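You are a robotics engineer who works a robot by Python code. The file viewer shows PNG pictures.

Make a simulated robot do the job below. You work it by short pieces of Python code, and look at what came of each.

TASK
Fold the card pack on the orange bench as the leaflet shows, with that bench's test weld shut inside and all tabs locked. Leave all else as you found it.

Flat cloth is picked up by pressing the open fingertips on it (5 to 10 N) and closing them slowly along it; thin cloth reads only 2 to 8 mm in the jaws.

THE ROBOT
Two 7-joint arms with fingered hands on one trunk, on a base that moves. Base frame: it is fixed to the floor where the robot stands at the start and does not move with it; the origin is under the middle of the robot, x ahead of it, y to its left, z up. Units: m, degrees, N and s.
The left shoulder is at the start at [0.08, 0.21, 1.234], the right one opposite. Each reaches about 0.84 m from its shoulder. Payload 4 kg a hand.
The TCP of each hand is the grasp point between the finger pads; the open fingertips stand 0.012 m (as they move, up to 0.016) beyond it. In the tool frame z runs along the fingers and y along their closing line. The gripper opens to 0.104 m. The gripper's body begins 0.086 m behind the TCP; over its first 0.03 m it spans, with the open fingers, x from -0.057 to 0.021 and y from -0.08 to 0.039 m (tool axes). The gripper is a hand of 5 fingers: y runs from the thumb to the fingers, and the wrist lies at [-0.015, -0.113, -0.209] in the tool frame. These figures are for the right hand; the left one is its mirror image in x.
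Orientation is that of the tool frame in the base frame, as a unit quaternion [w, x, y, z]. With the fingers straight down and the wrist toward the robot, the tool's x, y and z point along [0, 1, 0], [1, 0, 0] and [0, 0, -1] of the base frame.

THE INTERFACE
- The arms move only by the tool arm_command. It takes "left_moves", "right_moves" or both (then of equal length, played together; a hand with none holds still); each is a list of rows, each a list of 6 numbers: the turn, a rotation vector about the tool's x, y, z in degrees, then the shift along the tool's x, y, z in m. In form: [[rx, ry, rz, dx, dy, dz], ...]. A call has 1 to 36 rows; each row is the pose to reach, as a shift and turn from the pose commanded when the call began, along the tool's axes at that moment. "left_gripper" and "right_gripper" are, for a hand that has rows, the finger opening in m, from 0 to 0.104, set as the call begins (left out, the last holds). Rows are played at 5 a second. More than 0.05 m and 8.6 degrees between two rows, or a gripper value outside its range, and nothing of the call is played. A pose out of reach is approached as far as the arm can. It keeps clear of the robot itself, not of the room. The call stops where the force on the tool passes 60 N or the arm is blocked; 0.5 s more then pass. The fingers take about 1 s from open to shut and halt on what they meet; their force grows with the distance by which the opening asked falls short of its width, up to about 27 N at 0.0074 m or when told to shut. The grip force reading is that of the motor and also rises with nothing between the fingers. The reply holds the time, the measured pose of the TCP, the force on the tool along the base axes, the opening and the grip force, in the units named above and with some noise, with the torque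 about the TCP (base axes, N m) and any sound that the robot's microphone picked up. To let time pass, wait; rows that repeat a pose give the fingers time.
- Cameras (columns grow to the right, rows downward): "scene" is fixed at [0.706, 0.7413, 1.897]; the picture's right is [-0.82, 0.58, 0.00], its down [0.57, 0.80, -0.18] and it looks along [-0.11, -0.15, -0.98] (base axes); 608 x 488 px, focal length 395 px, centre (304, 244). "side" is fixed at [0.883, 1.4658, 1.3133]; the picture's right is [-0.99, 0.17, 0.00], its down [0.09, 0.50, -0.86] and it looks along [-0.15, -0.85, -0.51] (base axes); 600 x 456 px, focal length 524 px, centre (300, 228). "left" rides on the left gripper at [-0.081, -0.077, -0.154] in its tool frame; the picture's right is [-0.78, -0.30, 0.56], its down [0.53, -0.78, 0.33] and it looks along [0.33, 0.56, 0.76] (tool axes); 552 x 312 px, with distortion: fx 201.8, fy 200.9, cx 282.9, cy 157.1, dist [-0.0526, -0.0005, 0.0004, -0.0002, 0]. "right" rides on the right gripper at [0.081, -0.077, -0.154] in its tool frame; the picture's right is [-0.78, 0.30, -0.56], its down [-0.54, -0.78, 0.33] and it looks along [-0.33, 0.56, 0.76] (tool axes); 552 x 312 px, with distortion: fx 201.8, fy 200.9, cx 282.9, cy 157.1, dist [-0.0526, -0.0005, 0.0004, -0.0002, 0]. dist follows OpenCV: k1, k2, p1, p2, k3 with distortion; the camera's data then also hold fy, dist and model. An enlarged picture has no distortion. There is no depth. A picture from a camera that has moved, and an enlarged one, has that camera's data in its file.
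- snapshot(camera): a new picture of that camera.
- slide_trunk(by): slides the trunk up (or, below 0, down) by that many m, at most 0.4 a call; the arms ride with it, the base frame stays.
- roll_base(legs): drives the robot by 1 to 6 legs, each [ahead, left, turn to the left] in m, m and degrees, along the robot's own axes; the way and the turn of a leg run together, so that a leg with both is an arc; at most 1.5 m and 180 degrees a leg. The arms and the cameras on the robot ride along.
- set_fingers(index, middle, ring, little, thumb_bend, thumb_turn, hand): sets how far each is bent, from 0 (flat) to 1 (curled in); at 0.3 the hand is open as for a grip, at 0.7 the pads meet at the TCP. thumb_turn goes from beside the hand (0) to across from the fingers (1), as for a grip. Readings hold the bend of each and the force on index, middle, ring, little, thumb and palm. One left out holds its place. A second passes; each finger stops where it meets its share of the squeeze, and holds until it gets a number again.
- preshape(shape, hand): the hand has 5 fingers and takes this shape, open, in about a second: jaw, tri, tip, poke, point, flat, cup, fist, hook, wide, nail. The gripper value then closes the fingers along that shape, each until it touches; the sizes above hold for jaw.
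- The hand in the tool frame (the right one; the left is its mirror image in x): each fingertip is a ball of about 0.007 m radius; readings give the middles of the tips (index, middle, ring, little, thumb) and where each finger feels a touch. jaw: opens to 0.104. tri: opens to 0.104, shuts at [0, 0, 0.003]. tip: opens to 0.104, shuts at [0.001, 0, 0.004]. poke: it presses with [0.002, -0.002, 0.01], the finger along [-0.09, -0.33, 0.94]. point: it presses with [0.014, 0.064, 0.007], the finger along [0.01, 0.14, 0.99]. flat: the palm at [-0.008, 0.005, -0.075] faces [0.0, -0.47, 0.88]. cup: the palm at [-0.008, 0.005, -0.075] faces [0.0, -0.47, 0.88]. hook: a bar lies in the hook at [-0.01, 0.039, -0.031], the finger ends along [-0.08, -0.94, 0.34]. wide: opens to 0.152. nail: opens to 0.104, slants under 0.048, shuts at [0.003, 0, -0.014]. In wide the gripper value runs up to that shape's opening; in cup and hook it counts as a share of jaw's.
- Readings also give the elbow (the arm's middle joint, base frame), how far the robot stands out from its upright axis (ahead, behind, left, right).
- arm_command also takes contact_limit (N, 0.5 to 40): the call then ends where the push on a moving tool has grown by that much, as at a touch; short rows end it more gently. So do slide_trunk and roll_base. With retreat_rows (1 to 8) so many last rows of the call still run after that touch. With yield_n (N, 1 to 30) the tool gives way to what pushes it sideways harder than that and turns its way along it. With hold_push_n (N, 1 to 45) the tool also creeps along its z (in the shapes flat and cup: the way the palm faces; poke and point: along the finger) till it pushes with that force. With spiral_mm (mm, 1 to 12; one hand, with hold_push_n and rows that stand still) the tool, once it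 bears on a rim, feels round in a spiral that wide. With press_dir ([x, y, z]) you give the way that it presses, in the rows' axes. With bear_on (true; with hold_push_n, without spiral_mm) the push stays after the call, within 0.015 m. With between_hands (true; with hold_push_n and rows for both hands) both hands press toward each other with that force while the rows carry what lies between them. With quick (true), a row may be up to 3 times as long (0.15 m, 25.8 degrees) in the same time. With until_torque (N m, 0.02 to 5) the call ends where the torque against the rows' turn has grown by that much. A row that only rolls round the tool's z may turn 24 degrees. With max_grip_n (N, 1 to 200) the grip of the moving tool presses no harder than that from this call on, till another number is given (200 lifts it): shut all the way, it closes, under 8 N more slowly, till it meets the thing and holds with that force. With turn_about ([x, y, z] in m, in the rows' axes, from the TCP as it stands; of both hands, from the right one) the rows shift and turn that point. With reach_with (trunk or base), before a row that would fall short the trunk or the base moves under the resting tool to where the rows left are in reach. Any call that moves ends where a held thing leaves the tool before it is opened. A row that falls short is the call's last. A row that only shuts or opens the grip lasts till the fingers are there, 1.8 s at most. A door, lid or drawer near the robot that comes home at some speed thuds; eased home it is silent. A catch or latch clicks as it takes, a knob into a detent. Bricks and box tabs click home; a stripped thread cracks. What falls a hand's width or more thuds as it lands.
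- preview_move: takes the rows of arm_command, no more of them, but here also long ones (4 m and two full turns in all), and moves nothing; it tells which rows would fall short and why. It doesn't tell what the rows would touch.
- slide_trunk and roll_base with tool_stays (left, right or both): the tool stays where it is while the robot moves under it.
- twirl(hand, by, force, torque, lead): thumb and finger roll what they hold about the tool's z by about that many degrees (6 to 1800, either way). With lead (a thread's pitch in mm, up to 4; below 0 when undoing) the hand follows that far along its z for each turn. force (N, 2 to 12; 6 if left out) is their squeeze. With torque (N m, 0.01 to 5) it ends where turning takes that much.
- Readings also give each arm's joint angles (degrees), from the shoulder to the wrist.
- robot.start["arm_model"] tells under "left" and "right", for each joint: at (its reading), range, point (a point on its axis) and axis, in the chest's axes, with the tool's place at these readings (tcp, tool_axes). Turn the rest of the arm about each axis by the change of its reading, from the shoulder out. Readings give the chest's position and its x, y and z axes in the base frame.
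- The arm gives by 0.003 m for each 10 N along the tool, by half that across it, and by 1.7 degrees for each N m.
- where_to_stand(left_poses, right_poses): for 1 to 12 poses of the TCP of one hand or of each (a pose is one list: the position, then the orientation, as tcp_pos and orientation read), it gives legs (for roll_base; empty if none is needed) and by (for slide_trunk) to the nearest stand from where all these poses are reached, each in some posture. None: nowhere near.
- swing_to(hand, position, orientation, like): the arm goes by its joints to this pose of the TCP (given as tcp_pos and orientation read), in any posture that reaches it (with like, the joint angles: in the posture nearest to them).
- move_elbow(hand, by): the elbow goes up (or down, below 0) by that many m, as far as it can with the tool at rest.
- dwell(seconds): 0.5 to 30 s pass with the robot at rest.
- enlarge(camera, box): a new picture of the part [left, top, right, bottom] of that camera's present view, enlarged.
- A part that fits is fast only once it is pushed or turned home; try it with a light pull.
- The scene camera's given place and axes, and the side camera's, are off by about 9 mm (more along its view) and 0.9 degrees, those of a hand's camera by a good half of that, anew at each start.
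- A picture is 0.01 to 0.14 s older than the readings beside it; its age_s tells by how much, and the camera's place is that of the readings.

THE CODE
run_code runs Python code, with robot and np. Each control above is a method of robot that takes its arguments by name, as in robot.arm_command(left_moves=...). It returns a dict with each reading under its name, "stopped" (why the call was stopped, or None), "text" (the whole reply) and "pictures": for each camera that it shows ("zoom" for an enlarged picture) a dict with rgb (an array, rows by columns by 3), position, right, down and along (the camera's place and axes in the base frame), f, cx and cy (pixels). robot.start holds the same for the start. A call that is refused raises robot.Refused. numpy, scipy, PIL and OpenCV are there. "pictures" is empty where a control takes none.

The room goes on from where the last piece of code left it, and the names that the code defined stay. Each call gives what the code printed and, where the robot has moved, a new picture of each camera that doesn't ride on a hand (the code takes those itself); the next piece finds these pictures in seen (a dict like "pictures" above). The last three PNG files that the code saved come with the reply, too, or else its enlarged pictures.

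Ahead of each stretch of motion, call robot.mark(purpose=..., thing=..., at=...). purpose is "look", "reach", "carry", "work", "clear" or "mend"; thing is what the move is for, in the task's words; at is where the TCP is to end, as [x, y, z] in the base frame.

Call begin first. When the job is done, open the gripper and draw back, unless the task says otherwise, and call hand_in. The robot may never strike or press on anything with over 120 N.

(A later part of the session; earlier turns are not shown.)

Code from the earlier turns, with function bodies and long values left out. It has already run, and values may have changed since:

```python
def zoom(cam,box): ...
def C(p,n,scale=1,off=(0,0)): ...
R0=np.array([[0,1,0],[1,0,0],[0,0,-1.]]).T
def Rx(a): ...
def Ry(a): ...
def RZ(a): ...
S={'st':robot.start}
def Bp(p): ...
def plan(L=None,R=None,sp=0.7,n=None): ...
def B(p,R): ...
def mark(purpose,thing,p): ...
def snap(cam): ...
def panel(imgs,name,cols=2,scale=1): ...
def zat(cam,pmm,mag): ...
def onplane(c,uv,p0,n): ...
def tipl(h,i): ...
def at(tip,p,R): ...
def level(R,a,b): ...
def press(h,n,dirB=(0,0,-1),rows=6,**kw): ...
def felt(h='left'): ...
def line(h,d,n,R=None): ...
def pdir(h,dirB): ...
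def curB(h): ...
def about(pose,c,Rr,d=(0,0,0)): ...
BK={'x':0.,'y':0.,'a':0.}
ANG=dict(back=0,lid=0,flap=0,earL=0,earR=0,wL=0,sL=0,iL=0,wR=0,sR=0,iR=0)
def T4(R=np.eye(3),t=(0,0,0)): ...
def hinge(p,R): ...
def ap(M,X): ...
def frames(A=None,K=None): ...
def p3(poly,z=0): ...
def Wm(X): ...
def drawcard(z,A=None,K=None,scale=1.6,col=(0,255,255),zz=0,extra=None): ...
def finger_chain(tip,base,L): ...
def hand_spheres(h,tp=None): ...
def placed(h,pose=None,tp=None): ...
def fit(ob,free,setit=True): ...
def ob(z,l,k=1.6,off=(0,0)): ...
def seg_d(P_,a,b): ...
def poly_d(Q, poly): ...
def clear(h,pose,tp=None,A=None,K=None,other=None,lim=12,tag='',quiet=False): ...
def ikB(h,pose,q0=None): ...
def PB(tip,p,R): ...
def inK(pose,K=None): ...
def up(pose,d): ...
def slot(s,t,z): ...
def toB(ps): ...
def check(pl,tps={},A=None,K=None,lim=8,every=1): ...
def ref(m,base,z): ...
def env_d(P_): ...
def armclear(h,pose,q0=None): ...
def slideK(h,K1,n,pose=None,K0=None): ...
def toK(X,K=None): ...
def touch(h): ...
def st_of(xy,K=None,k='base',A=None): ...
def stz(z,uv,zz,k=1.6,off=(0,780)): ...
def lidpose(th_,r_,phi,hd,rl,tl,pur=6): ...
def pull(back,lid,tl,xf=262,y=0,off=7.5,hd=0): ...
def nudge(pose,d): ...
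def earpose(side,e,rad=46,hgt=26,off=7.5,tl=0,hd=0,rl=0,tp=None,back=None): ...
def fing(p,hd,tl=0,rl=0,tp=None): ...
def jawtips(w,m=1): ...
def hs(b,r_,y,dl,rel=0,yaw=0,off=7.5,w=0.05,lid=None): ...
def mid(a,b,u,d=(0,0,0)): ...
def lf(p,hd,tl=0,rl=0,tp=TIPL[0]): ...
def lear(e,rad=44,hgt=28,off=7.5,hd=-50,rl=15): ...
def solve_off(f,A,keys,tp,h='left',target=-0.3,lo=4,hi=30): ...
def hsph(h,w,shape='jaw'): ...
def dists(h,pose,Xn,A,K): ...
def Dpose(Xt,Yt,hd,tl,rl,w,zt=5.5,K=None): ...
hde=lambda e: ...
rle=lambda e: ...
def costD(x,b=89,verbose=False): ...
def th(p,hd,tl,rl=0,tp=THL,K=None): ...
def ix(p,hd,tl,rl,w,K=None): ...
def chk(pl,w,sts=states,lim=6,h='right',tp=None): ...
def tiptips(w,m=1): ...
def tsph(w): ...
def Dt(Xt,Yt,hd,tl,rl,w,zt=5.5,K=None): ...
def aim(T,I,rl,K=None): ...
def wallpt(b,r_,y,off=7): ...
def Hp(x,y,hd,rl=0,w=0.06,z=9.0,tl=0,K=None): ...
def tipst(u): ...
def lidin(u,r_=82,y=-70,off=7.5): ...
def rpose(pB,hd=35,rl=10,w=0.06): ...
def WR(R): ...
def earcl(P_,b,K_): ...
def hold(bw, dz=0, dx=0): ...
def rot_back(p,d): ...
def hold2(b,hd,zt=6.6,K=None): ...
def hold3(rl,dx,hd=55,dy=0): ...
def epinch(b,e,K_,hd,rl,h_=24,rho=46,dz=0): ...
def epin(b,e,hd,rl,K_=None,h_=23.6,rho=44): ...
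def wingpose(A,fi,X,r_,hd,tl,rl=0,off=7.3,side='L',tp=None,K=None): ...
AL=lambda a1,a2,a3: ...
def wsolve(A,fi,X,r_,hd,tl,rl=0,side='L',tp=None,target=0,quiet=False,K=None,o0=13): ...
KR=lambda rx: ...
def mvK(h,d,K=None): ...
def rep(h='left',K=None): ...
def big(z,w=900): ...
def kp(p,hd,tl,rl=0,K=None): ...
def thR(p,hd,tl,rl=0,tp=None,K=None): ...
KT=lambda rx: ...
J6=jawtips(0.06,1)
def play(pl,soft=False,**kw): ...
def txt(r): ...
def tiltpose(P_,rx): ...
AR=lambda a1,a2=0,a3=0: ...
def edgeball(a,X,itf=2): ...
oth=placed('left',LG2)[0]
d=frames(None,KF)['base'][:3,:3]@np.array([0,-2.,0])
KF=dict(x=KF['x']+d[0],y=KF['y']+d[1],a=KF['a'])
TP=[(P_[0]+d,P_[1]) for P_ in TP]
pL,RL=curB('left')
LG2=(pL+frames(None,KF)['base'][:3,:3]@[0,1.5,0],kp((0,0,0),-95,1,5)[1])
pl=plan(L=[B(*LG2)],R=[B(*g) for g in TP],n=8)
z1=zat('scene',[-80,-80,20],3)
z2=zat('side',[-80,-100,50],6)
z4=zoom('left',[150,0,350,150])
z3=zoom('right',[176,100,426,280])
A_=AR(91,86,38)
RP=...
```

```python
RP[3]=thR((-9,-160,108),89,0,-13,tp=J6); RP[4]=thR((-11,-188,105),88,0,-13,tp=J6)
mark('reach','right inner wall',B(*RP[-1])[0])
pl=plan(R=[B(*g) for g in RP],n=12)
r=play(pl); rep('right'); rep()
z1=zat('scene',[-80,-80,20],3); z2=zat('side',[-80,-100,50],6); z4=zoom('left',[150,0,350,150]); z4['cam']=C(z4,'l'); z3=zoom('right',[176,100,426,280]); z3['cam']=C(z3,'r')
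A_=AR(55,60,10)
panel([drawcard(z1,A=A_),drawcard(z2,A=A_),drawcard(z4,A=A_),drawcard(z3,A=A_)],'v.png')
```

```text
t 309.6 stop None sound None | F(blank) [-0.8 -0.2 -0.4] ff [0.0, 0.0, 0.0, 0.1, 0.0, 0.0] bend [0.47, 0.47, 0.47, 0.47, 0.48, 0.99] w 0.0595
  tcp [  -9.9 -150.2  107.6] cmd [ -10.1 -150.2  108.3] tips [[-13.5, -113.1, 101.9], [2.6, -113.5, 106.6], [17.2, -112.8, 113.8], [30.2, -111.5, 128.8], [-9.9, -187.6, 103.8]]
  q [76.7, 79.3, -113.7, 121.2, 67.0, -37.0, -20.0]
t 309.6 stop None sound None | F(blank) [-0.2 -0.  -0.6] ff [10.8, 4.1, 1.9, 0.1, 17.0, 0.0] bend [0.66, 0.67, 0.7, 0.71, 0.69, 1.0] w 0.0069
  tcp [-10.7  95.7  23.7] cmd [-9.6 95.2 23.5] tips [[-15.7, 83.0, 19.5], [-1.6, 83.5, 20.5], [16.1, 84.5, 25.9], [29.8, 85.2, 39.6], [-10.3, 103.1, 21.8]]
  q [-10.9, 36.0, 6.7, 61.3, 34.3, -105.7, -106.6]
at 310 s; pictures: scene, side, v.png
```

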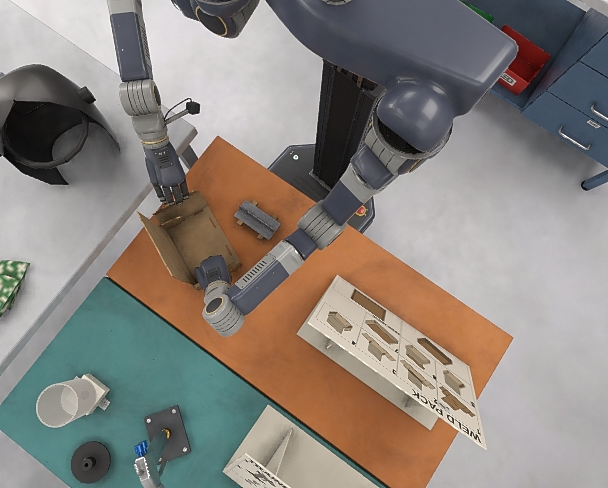

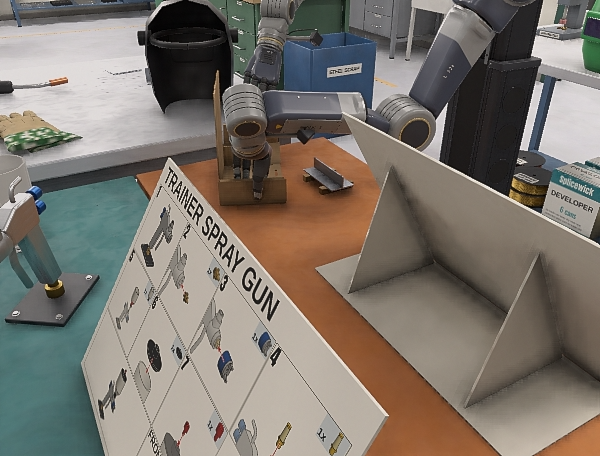

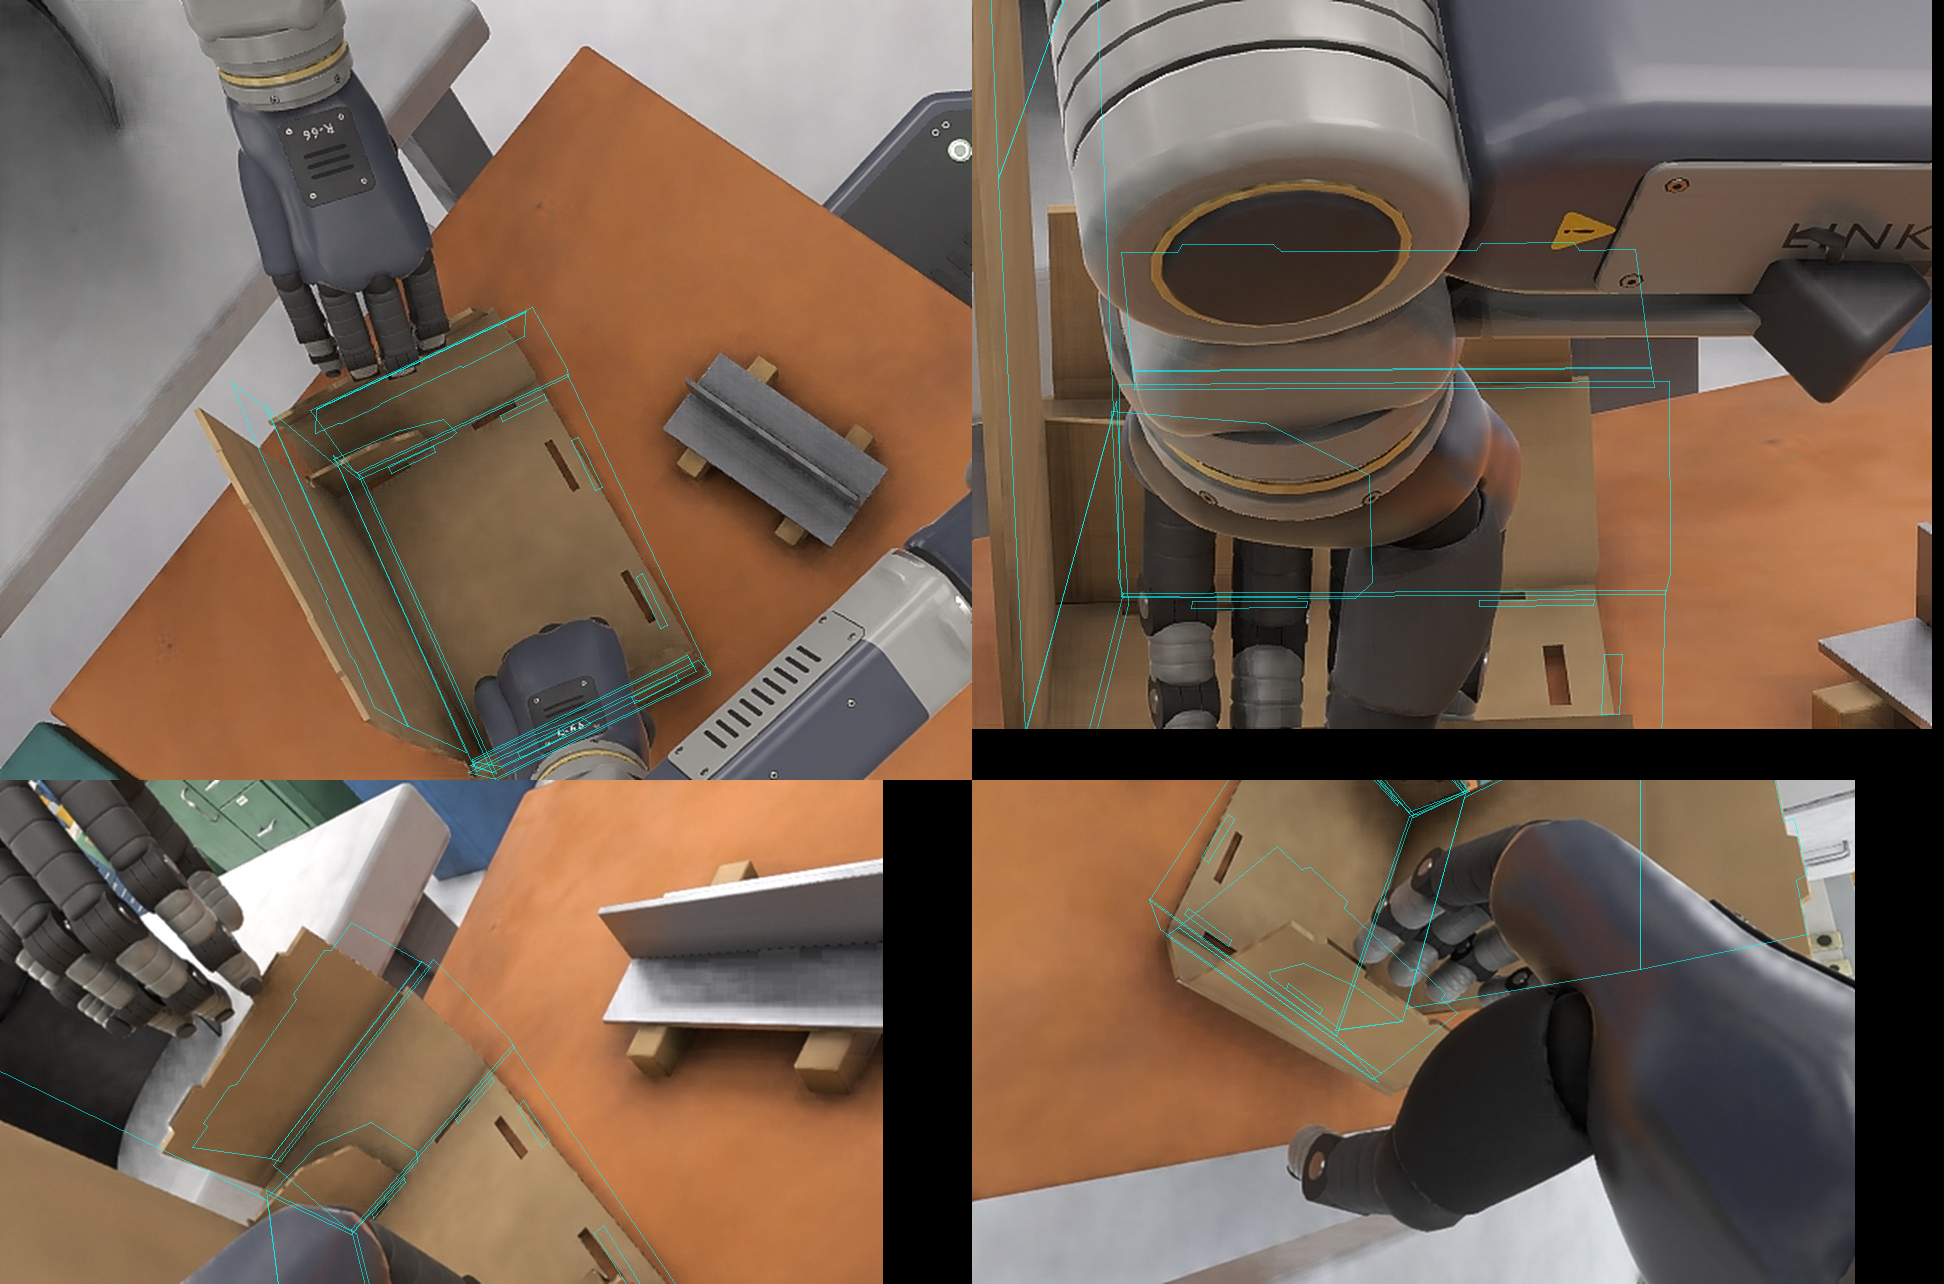

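```python
BK.update(px=0,py=100.35,rx=0)
ANG.update(AR(52,50,5))
o=ob(z1,[((562,465),'base',(-54.4,-45)),((638,597),'base',(-54.4,45)),((495,416),'base',(-35,-92)),((196,409),'flap',(291,-84.2,-2.7))])+ob(z2,[((1557,675),'base',(-54.4,-45)),((1597,586),'base',(-66.5,-99))],off=(972,0))+ob(z4,[((511,1137),'base',(-54.4,-45)),((453,1120),'base',(-35,-92))],off=(0,780))
fit(o,['x','y','a','rx','back'])
o2=ob(z2,[((1588,377),'wR',(-67.7,-152,0)),((1048,210),'iR',(60.6,-209,0))],off=(972,0))+ob(z4,[((304,931),'iR',(-60.6,-209,0)),((163,1153),'iR',(60.6,-209,0)),((409,992),'wR',(-67.7,-152,0))],off=(0,780))+ob(z1,[((270,421),'wR',(67.7,-152,0))])
fit(o2,['wR','sR','iR'])
KF=dict(x=BK['x'],y=BK['y'],a=BK['a']); rep(); rep('right'); print(np.round(Bp(S['st']['right_elbow'])*1000))
M=frames(); print('inner hinge',toK(ap(M['iR'],(0,-158.8,-2.7)),KF),'tip',toK(ap(M['iR'],(0,-209,-2.7)),KF))
panel([drawcard(z1),drawcard(z2),drawcard(z4),drawcard(z3)],'v.png')
```

```text
{'x': np.float64(-11.3), 'y': np.float64(2.6), 'a': np.float64(-18.2), 'rx': np.float64(0.2), 'back': np.float64(90.7)} res [ 0.7  0.5  0.5  0.   0.  -0.5 -0.5 -1.   0.9  1.3 -0.3 -1.7 -0.4  0.8 -0.4  1.4]
{'wR': np.float64(49.5), 'sR': np.float64(57.0), 'iR': np.float64(-1.5)} res [ 1.4  2.4  2.2  0.4  1.1 -0.4  0.3 -1.4 -0.3 -1.3  6.7  4.3]
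t 309.6 stop None sound None | F(blank) [-0.2 -0.  -0.6] ff [10.8, 4.1, 1.9, 0.1, 17.0, 0.0] bend [0.66, 0.67, 0.7, 0.71, 0.69, 1.0] w 0.0069
  tcp [-12.   98.   23.7] cmd [-11.   97.4  23.5] tips [[-18.0, 85.7, 19.5], [-3.9, 85.1, 20.5], [13.8, 84.7, 25.9], [27.5, 84.3, 39.6], [-11.1, 105.4, 21.8]]
  q [-10.9, 36.0, 6.7, 61.3, 34.3, -105.7, -106.6]
t 309.6 stop None sound None | F(blank) [-0.8 -0.2 -0.4] ff [0.0, 0.0, 0.0, 0.1, 0.0, 0.0] bend [0.47, 0.47, 0.47, 0.47, 0.48, 0.99] w 0.0595
  tcp [ -30.7 -147.2  107.6] cmd [ -31.  -147.2  108.3] tips [[-31.4, -109.9, 101.9], [-15.4, -111.6, 106.6], [-0.7, -112.1, 113.8], [12.3, -111.8, 128.8], [-33.7, -184.4, 103.8]]
  q [76.7, 79.3, -113.7, 121.2, 67.0, -37.0, -20.0]
[-345. -448.  382.]
inner hinge [  -0.     -132.916    45.1146] tip [  -0.     -120.0645   93.6417]
at 310 s; pictures: v.png
```

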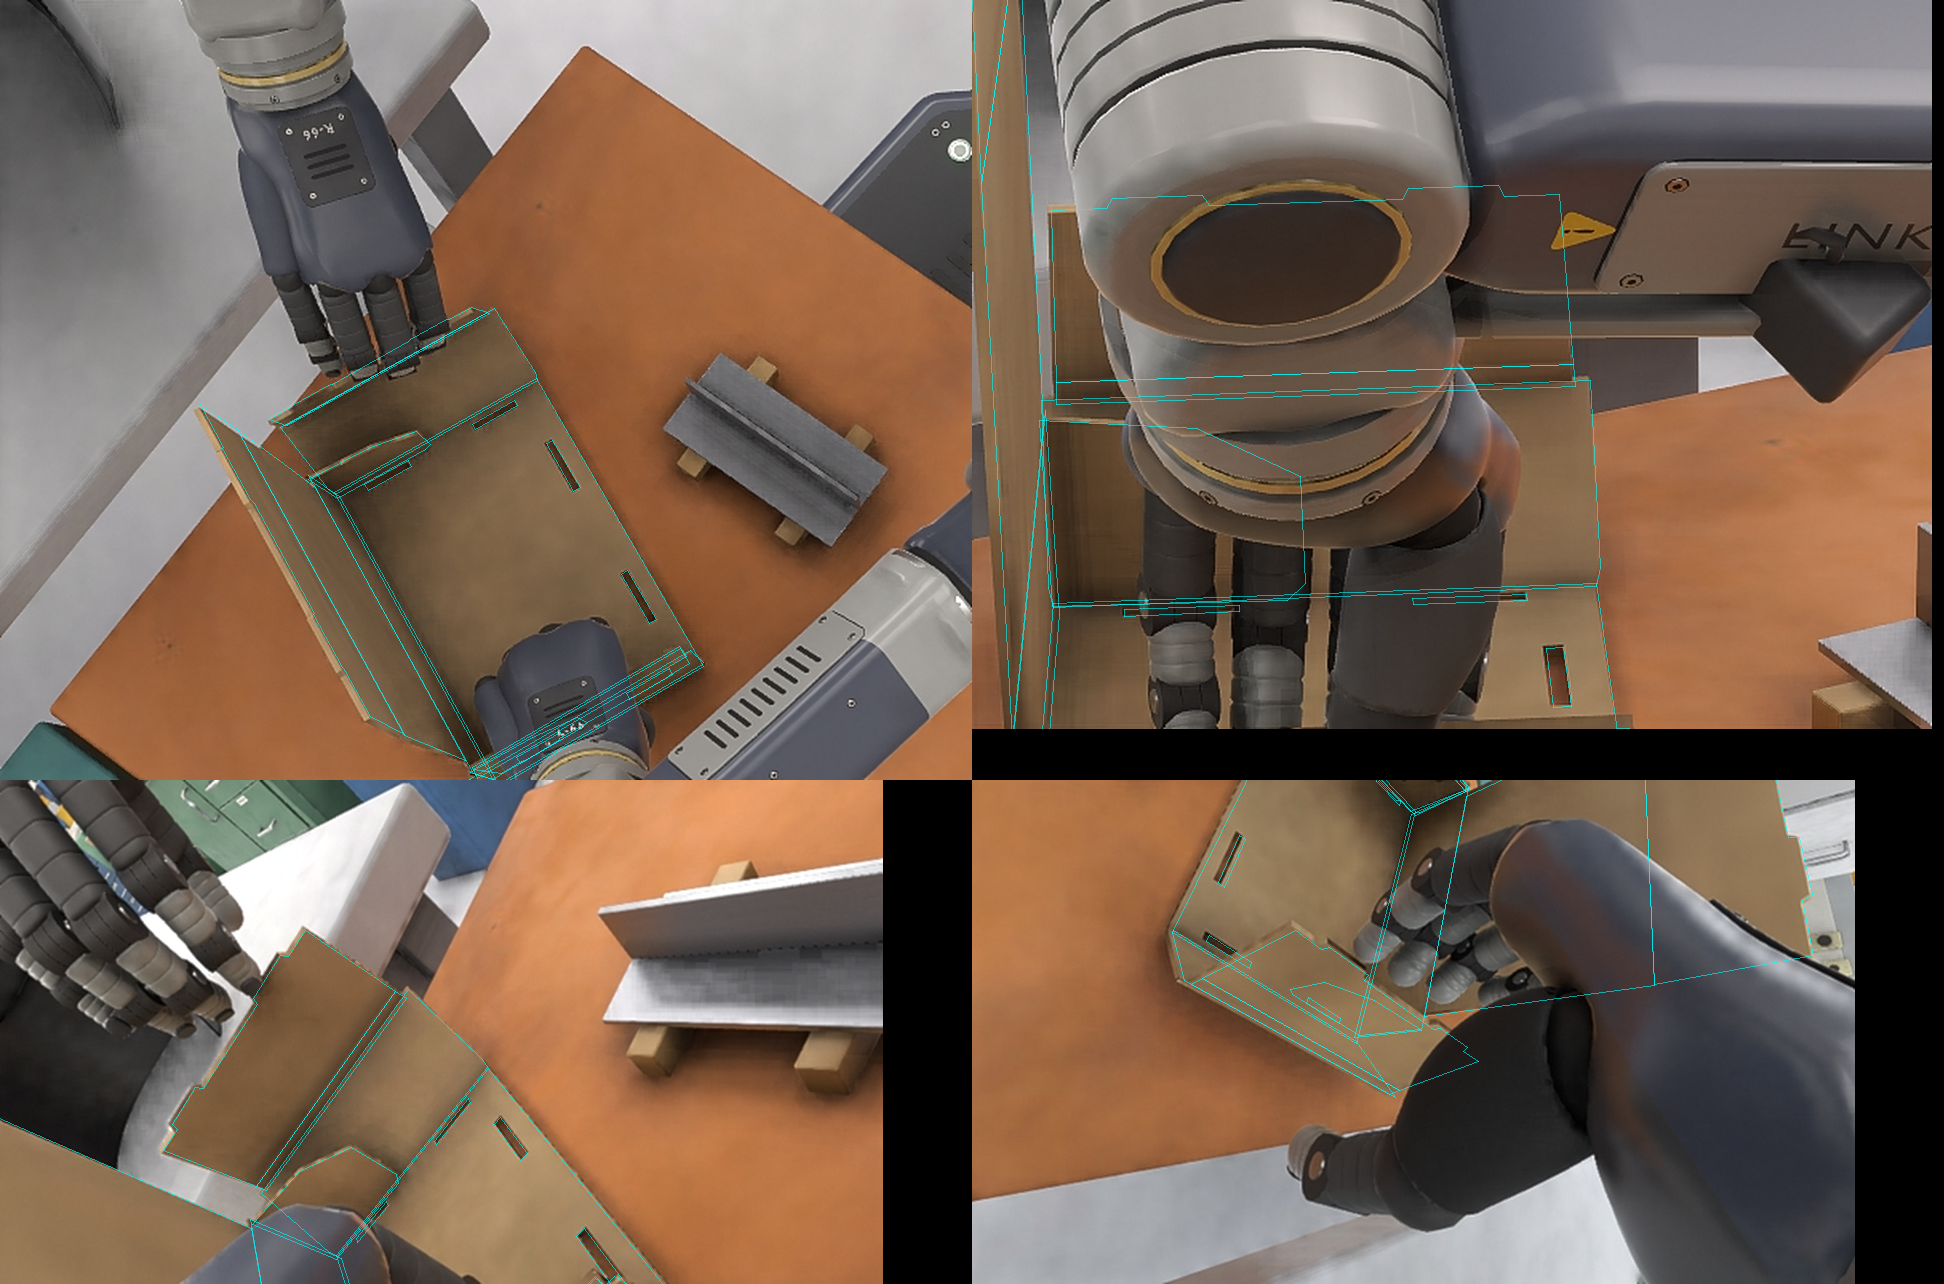

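```python
BK.update(rx=0); J46=jawtips(0.046,1)
def fiR(p,hd,tl,rl,tp,fi=0): return inK(PB(tp[fi]*1000,p,RZ(hd)@Ry(-tl)@Rx(rl)@R0),KF)
pre=[fiR((-26,-119,109),84,4,-13,J6),fiR((-19,-134,106),85,9,-13,J6)]
WP=[]
for a,r_,hd,tl,rl in (((49.5,57,-1.5),43,86,12,-12),((62,62,5),42,86,11,-12),((73,66,14),41,86,8,-12),((81,70,25),39.5,86,5,-12),((86,74,33),38,86,3,-12)):
    P_=wsolve(AR(*a),0,-16,r_,hd,tl,rl,side='R',tp=J46,K=KF,o0=22,quiet=True); WP.append(P_); q=armclear('right',P_)
    print(a,'idx',toK(P_[0]+P_[1]@J46[0]*1000,KF).round(),'th',toK(P_[0]+P_[1]@J46[4]*1000,KF).round(),q[0],q[2],q[4],clear('right',P_,J46,A=AR(*a),other=placed('left')[0],lim=10,quiet=True))
for P_ in pre: print(armclear('right',P_),clear('right',P_,J6,lim=15,quiet=True))
for p_,rl in (((-13,-95,20),-8),((-13,-95,20),-12),((-13,-82,35),-12)):
    P_=kp(p_,87,0,rl); q=armclear('right',P_); print(p_,rl,q[0],q[2],q[3],q[4])
```

```text
(49.5, 57, -1.5) idx [ -16. -129.   89.] th [ -15. -189.   78.] [  90.   65. -112.  111.   92.  -38.  -61.] [-412. -434.  308.] {'helmet': 21} {'iR:f1': 5.0, 'iR:f1tip': 1.2, 'iR:f0tip': -0.1, 'iR:f2tip': 6.2, 'iR:f0': 2.4}
(62, 62, 5) idx [ -16. -100.   89.] th [ -15. -160.   79.] [  82.   69. -114.  111.   86.  -32.  -49.] [-370. -441.  327.] {} {'iR:f1': 8.0, 'iR:f1tip': 3.3, 'iR:f0tip': -0.2, 'iR:f2tip': 8.6, 'iR:f0': 6.3}
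(73, 66, 14) idx [-16. -77.  80.] th [ -15. -137.   73.] [  72.   72. -116.  111.   75.  -28.  -32.] [-323. -439.  346.] {} {'iR:f1tip': 3.5, 'iR:f0tip': -0.2}
(81, 70, 25) idx [-16. -63.  65.] th [ -15. -123.   62.] [  67.   70. -116.  110.   66.  -31.  -23.] [-300. -429.  336.] {} {'iR:f1tip': 3.6, 'iR:f0tip': -0.0}
(86, 74, 33) idx [-16. -57.  53.] th [ -15. -118.   52.] [  65.   69. -115.  108.   62.  -33.  -20.] [-290. -423.  328.] {} {'wR:thtip': 7.1, 'sR:thtip': 8.1, 'iR:f1tip': 2.8, 'iR:f0tip': -0.2, 'iR:f2tip': 9.4}
(array([  81.,   79., -114.,  119.,   77.,  -33.,  -32.]), np.float64(0.0), array([-366., -455.,  381.]), array([-166., -241.,  310.]), {}) {'iR:f1tip': 11.5, 'iR:f0tip': 4.8}
(array([  90.,   71., -112.,  115.,   89.,  -37.,  -54.]), np.float64(0.0), array([-411., -445.,  339.]), array([-168., -275.,  292.]), {'helmet': 26}) {'iR:f0tip': 11.2}
(-13, -95, 20) -8 [  62.   68. -118.  101.   70.  -33.  -27.] [-276. -415.  324.] [-108. -184.  229.] {'helmet': 35}
(-13, -95, 20) -12 [  63.   66. -119.  104.   60.  -32.  -22.] [-285. -415.  315.] [-121. -179.  228.] {}
(-13, -82, 35) -12 [  61.   66. -116.  105.   59.  -35.  -19.] [-274. -412.  318.] [-117. -167.  243.] {}
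at 310 s; pictures: none, as the robot has not moved
```

```python
pre[1]=fiR((-19,-131,107),85,9,-13,J6)
mark('reach','right inner wall',B(*pre[1])[0])
r=play(plan(R=[B(*g) for g in pre],n=4))
mark('work','right inner wall',B(*WP[-1])[0])
r=play(plan(R=[B(*g) for g in WP],n=14),right_gripper=0.046); rep('right'); touch('right'); rep()
z1=zat('scene',[-80,-80,20],3); z2=zat('side',[-80,-100,50],6); z4=zoom('left',[150,0,350,150]); z4['cam']=C(z4,'l'); z3=zoom('right',[176,100,426,280]); z3['cam']=C(z3,'r')
A_=AR(86,74,33)
panel([drawcard(z1,A=A_),drawcard(z2,A=A_),drawcard(z4,A=A_),drawcard(z3,A=A_)],'v.png')
```

```text
t 313.9 stop None sound None | F(blank) [-0.2  0.2  1.1] ff [1.3, 0.0, 0.0, 0.1, 0.0, 0.0] bend [0.52, 0.52, 0.52, 0.52, 0.52, 1.0] w 0.0461
  tcp [-13.1 -87.2  57.5] cmd [-13.4 -87.9  56.7] tips [[-15.4, -55.6, 54.1], [-0.1, -57.6, 57.6], [15.7, -58.7, 65.1], [27.1, -57.0, 79.4], [-14.9, -118.4, 52.9]]
  q [64.3, 70.8, -116.6, 109.3, 61.1, -31.4, -17.4]
   right_torque: [0.02, -0.03, -0.04]
   right_fingertips: [[0.0055, 0.0311, 0.004], [-0.0103, 0.0304, 0.0038], [-0.0273, 0.0309, -0.0003], [-0.0413, 0.0341, -0.0118], [0.0002, -0.0314, 0.0028]]
   right_touch: [[0.0102, 0.0337, 0.0119], -, -, -, -]
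t 313.9 stop None sound None | F(blank) [ 0.3 -0.2  0.3] ff [10.4, 3.7, 2.7, 0.3, 17.4, 0.0] bend [0.67, 0.68, 0.69, 0.71, 0.69, 1.0] w 0.0069
  tcp [-12.2  98.2  23.5] cmd [-11.   97.4  23.5] tips [[-21.6, 87.9, 19.7], [-2.6, 85.9, 21.4], [13.9, 84.3, 25.8], [27.3, 84.4, 39.4], [-11.3, 105.7, 21.5]]
  q [-10.9, 35.9, 6.7, 61.6, 34.3, -105.9, -106.5]
at 314 s; pictures: scene, side, v.png
```

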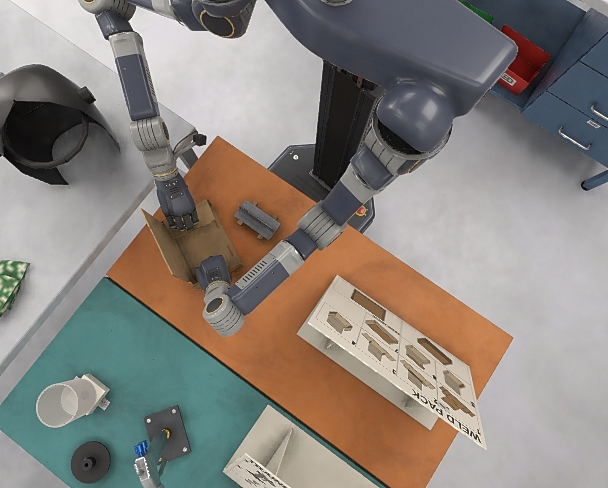

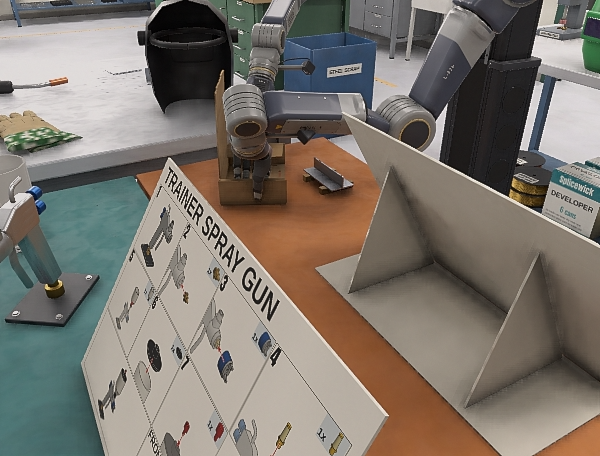

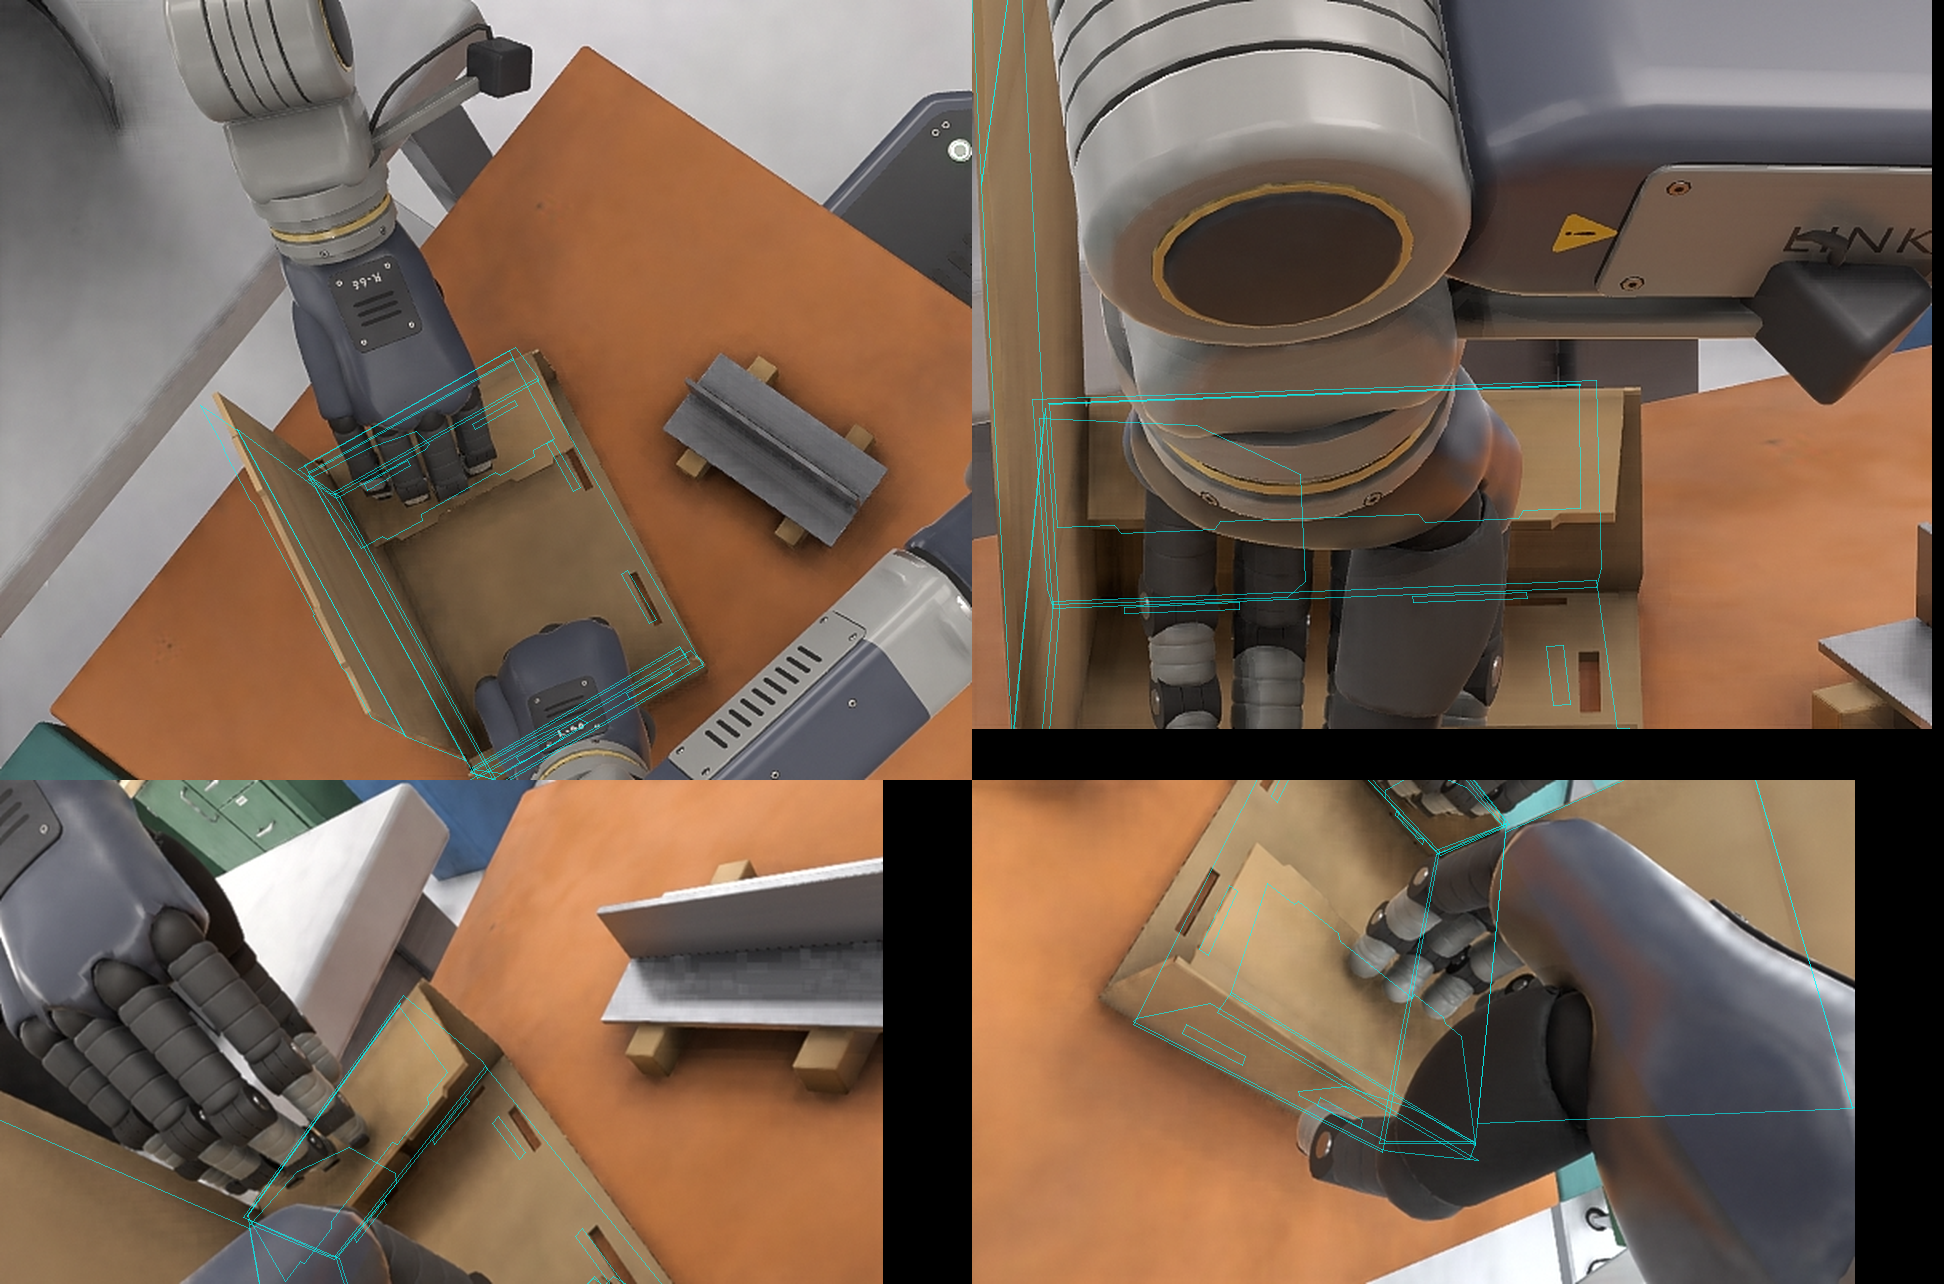

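```python
o=ob(z1,[((579,468),'base',(-54.4,-45)),((648,597),'base',(-54.4,45)),((215,393),'flap',(291,-84.2,-2.7))])+ob(z2,[((1590,682),'base',(-54.4,-45)),((1639,593),'base',(-66.5,-99))],off=(972,0))+ob(z4,[((525,1128),'base',(-54.4,-45)),((501,1058),'base',(-66.5,-99))],off=(0,780))
fit(o,['x','y','a','back'])
ANG.update(AR(86,74,33))
o2=ob(z2,[((1640,389),'wR',(-67.7,-152,0)),((1614,513),'iR',(-60.6,-209,-2.7)),((1088,514),'iR',(60.6,-209,-2.7)),((1623,388),'iR',(-63.5,-158.8,-2.7))],off=(972,0))+ob(z4,[((465,1061),'iR',(-60.6,-209,-2.7)),((422,981),'wR',(-67.7,-152,-2.7))],off=(0,780))+ob(z1,[((538,350),'wR',(-67.7,-152,-2.7)),((568,447),'iR',(-60.6,-209,-2.7))])
fit(o2,['wR','sR','iR'])
KF=dict(x=BK['x'],y=BK['y'],a=BK['a']); rep(); rep('right')
M=frames(); print('inner hinge',toK(ap(M['iR'],(0,-158.8,-1.35)),KF),'tip',toK(ap(M['iR'],(0,-209,-2.7)),KF))
p,R=curB('right'); print(np.degrees(np.arctan2(*(R@[0,1,0])[1::-1]))-KF['a'])
```

```text
{'x': np.float64(-15.7), 'y': np.float64(6.2), 'a': np.float64(-21.0), 'back': np.float64(91.1)} res [-0.4 -1.1 -0.4  2.6  0.6  1.3  0.6  0.4 -0.2 -2.9 -1.   1.3  0.6 -2. ]
{'wR': np.float64(89.5), 'sR': np.float64(73.5), 'iR': np.float64(29.0)} res [ 0.1  2.  -0.2 -2.   0.8  3.1 -0.2 -0.  -3.2  0.7 -0.6 -0.4 -0.8 -1.4  3.1 -1.5]
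t 313.9 stop None sound None | F(blank) [ 0.3 -0.2  0.3] ff [10.4, 3.7, 2.7, 0.3, 17.4, 0.0] bend [0.67, 0.68, 0.69, 0.71, 0.69, 1.0] w 0.0069
  tcp [-11.6  95.6  23.5] cmd [-10.3  94.9  23.5] tips [[-20.4, 85.0, 19.7], [-1.4, 83.9, 21.4], [15.2, 83.0, 25.8], [28.5, 83.8, 39.4], [-11.0, 103.2, 21.5]]
  q [-10.9, 35.9, 6.7, 61.6, 34.3, -105.9, -106.5]
t 313.9 stop None sound None | F(blank) [-0.2  0.2  1.1] ff [1.3, 0.0, 0.0, 0.1, 0.0, 0.0] bend [0.52, 0.52, 0.52, 0.52, 0.52, 1.0] w 0.0461
  tcp [ -3.4 -89.6  57.5] cmd [ -3.6 -90.3  56.7] tips [[-7.2, -58.2, 54.1], [8.2, -59.4, 57.6], [23.9, -59.6, 65.1], [35.3, -57.5, 79.4], [-3.6, -120.8, 52.9]]
  q [64.3, 70.8, -116.6, 109.3, 61.1, -31.4, -17.4]
inner hinge [  0.     -93.0002  53.643 ] tip [ -0.     -43.608   44.5729]
88.8004825911622
at 314 s; pictures: none, as the robot has not moved
```

```python
w1=kp((-4,-85,46),89,2,-12); w2=kp((-5,-88,34),89,1,-11); w3=kp((-6,-94.5,23),90,0,-9); w4=kp((-6,-95.8,22),90,0,-8)
for P_ in (w1,w2,w3,w4): print(armclear('right',P_)[4],end=' ')
print(clear('right',w4,jawtips(0.01,1),A=AR(90,90,90),lim=20,quiet=True))
mark('work','right inner wall',B(*w4)[0])
r=play(plan(R=[B(*w1),B(*w2),B(*w3)],n=8),right_gripper=0.038,soft=True); rep('right'); touch('right')
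z4a=zoom('left',[170,30,320,130])
if np.linalg.norm(r['right_ft_force'])<10 and not r['stopped']:
    pl=plan(R=[B(*w4)],n=3); pl['right']+=[pl['right'][-1]]*6
    r=play(pl,right_gripper=0.0); rep('right'); touch('right'); rep()
z2=zat('side',[-80,-100,50],6); z4=zoom('left',[170,30,320,130]); z3=zoom('right',[176,100,426,280])
panel([big(z4a),big(z4),big(z2),big(z3)],'v.png')
```

```text
{} {} {'helmet': 36} {'helmet': 33} {'bench:thtip': 14.9, 'bench:f1tip': 16.1, 'bench:f0tip': 13.7, 'base:thtip': 13.7, 'base:f1tip': 12.6, 'base:f0tip': 10.2, 'base:f2tip': 18.3, 'earR:thtip': 8.4, 'earR:f3tip': 6.4, 'earR:thumb': 18.4, 'earR:f2': 15.4, 'earR:f1': 15.3, 'earR:f1tip': 3.4, 'earR:f0tip': 11.8, 'earR:f3': 14.4, 'earR:f2tip': 4.4, 'earR:f0': 19.4, 'wR:thtip': 1.0, 'wR:f3tip': 9.9, 'wR:thumb': 10.5, 'wR:f2': 18.9, 'wR:f1': 18.8, 'wR:f1tip': 6.9, 'wR:f0tip': 6.9, 'wR:f3': 16.5, 'wR:f2tip': 7.8, 'wR:f0': 15.6, 'sR:thtip': 18.8, 'sR:f3tip': 7.8, 'sR:thumb': 13.0, 'sR:f2': 17.1, 'sR:f3': 11.0, 'sR:f2tip': 17.2, 'sR:f0': 16.1, 'iR:thtip': 7.8, 'iR:f3tip': 3.0, 'iR:thumb': 17.3, 'iR:f2': 12.1, 'iR:f1': 12.0, 'iR:f1tip': 0.0, 'iR:f0tip': 0.0, 'iR:f3': 9.8, 'iR:f2tip': 1.0, 'iR:f0': 8.8}
TXT ['stopped in row 8 (right hand): the held thing left the tool; the commanded pose is now the measured one']
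t 315.9 stop stopped in row 8 (right hand): the held thing left the tool; the commanded pose is now the measured one sound None | F(blank) [0.2 1.1 2.3] ff [1.8, 0.3, 0.0, 0.0, 0.0, 0.0] bend [0.54, 0.55, 0.56, 0.56, 0.56, 1.0] w 0.0381
  tcp [ -4.5 -91.7  28.3] cmd [ -4.5 -91.7  28.3] tips [[-9.5, -62.8, 22.8], [7.7, -64.0, 26.4], [22.4, -65.8, 32.9], [37.1, -63.7, 47.6], [-4.1, -118.8, 25.0]]
  q [61.1, 69.7, -118.7, 104.1, 65.1, -30.7, -20.9]
   right_torque: [0.04, 0.03, 0.03]
   right_fingertips: [[0.006, 0.0288, 0.0048], [-0.0115, 0.0278, 0.0041], [-0.0271, 0.0261, 0.0001], [-0.044, 0.0285, -0.0119], [-0.0001, -0.0271, 0.003]]
   right_touch: [[0.0071, 0.0233, 0.0074], -, -, -, -]
at 316 s; pictures: scene, side, v.png
```

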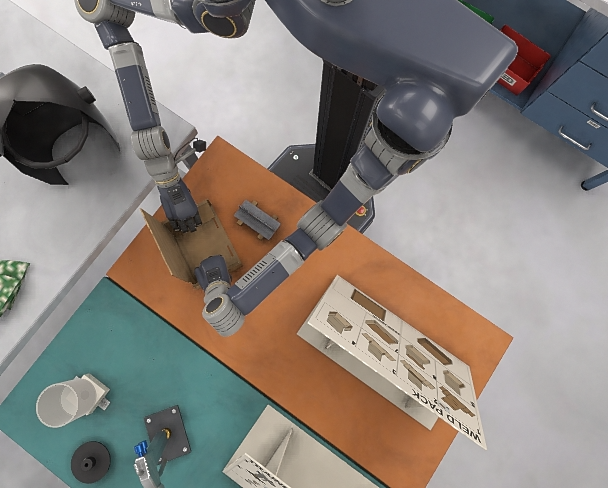

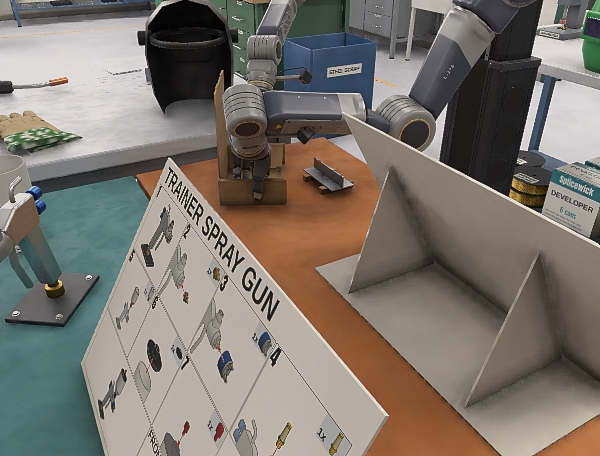

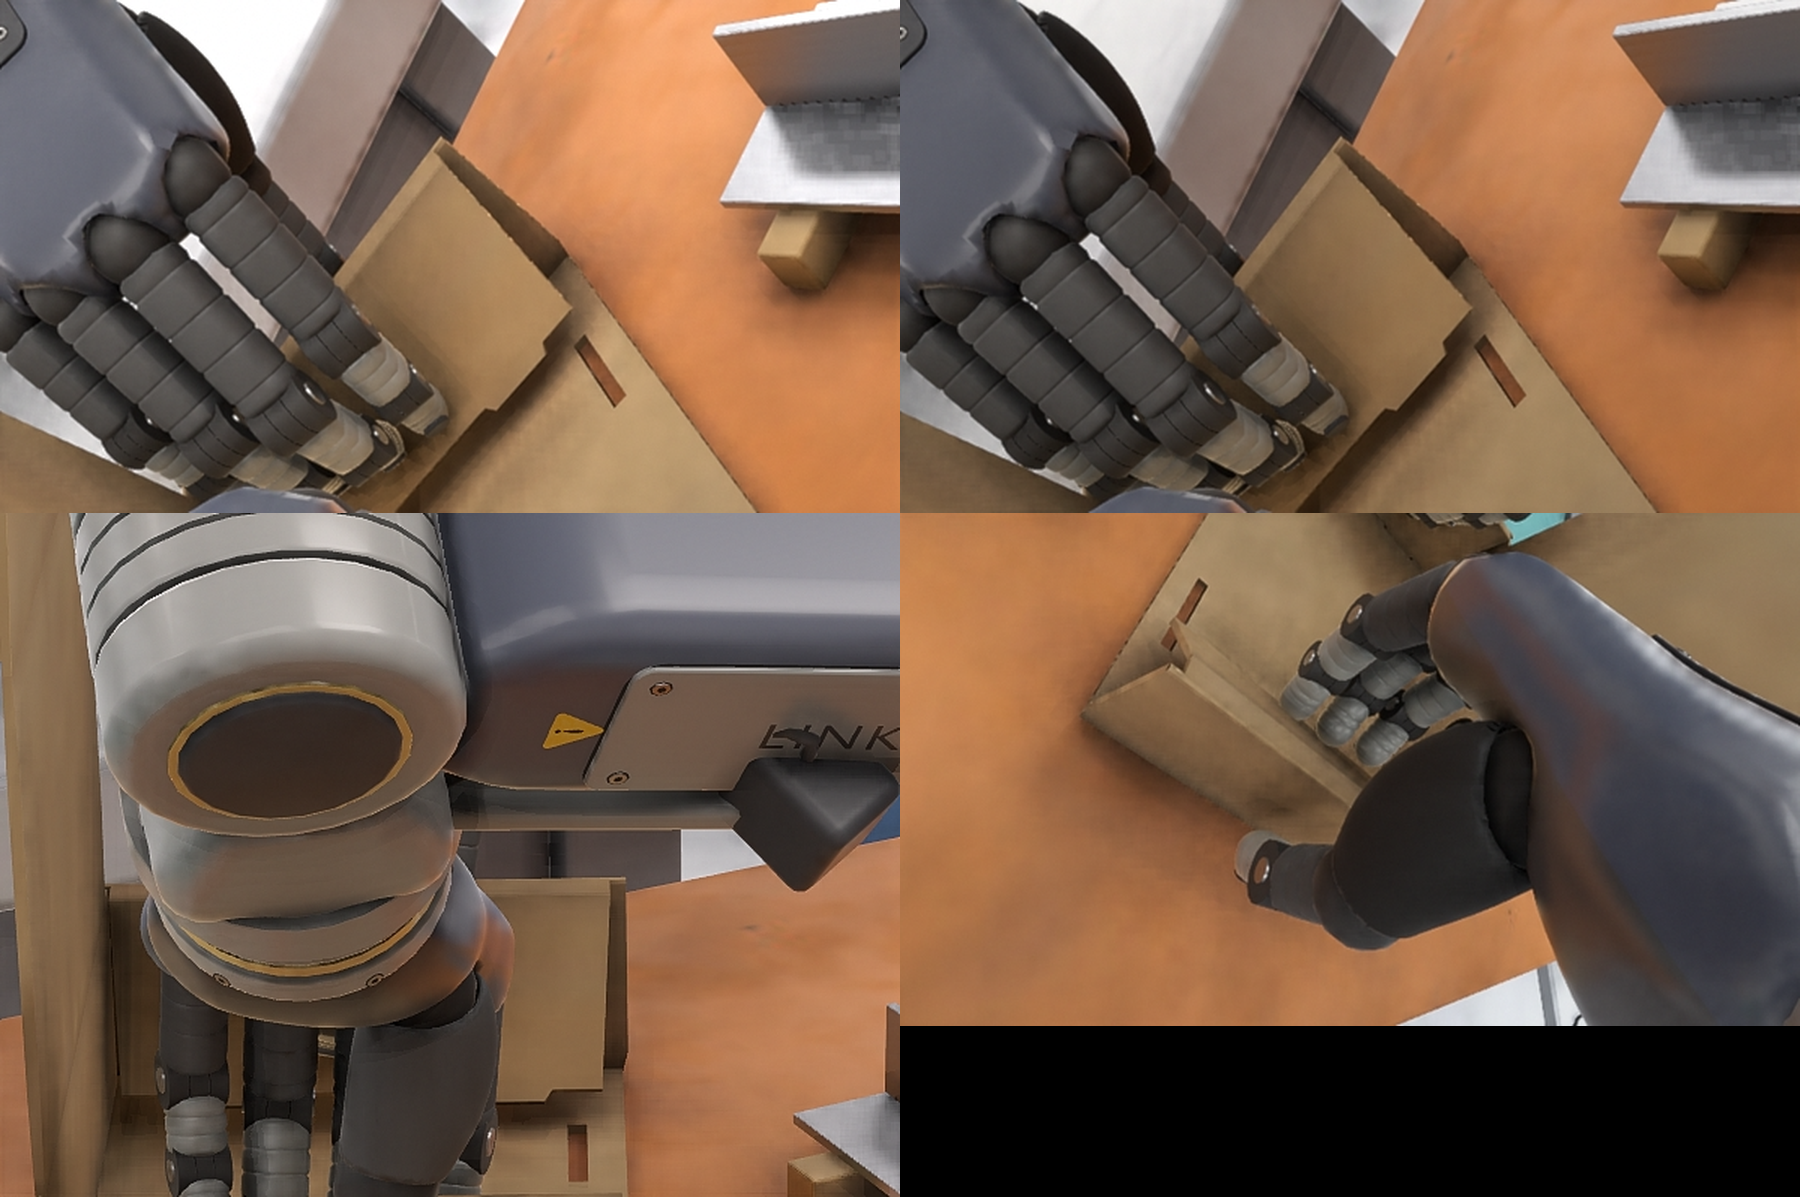

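```python
w4=kp((-5.5,-98,22),90,0,-8)
mark('work','right inner wall',B(*w4)[0])
pl=plan(R=[B(*w4)],n=4); pl['right']+=[pl['right'][-1]]*7
r=play(pl,right_gripper=0.0,soft=True); rep('right'); touch('right'); rep()
z2=zat('side',[-80,-100,50],6); z4=zoom('left',[170,30,320,130]); z3=zoom('right',[176,100,426,280]); z5=zoom('left',[225,65,275,105])
panel([big(z5),big(z4),big(z2),big(z3)],'v.png')
```

```text
t 318.3 stop None sound None | F(blank) [-0.8 -2.7  0.6] ff [9.9, 5.8, 3.4, 0.0, 22.6, 0.0] bend [0.58, 0.58, 0.6, 0.6, 0.66, 1.0] w 0.0215
  tcp [ -5.3 -97.9  22.3] cmd [ -5.5 -98.   22. ] tips [[-10.9, -74.5, 18.2], [6.6, -75.2, 20.8], [21.1, -76.2, 25.6], [35.8, -75.4, 40.1], [-4.8, -105.6, 20.5]]
  q [61.2, 70.4, -119.8, 103.1, 68.8, -30.0, -24.1]
   right_mean force: [-0.3, -1.22, 1.72]
   right_torque: [0.14, -0.05, 0.14]
   right_fingertips: [[0.0061, 0.0234, 0.0033], [-0.0116, 0.0226, 0.0032], [-0.0266, 0.0216, 0.0006], [-0.0433, 0.0224, -0.0116], [-0.0002, -0.0077, 0.0018]]
   right_touch: [[0.0059, 0.0197, 0.0048], [-0.0108, 0.0197, 0.0064], [-0.0274, 0.0163, 0.001], -, [0.0002, -0.0036, 0.0016]]
t 318.3 stop None sound None | F(blank) [0.8 3.  0.8] ff [9.8, 3.2, 2.3, 0.1, 18.1, 0.0] bend [0.67, 0.68, 0.7, 0.71, 0.69, 1.0] w 0.0071
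  tcp [-10.9  97.4  23.4] cmd [-10.3  94.9  23.5] tips [[-18.8, 88.0, 19.2], [-0.6, 86.0, 22.1], [15.4, 86.6, 25.6], [29.2, 85.7, 39.3], [-10.3, 105.0, 21.4]]
  q [-10.8, 36.0, 6.7, 61.5, 34.2, -105.9, -106.5]
at 318 s; pictures: scene, side, v.png
```

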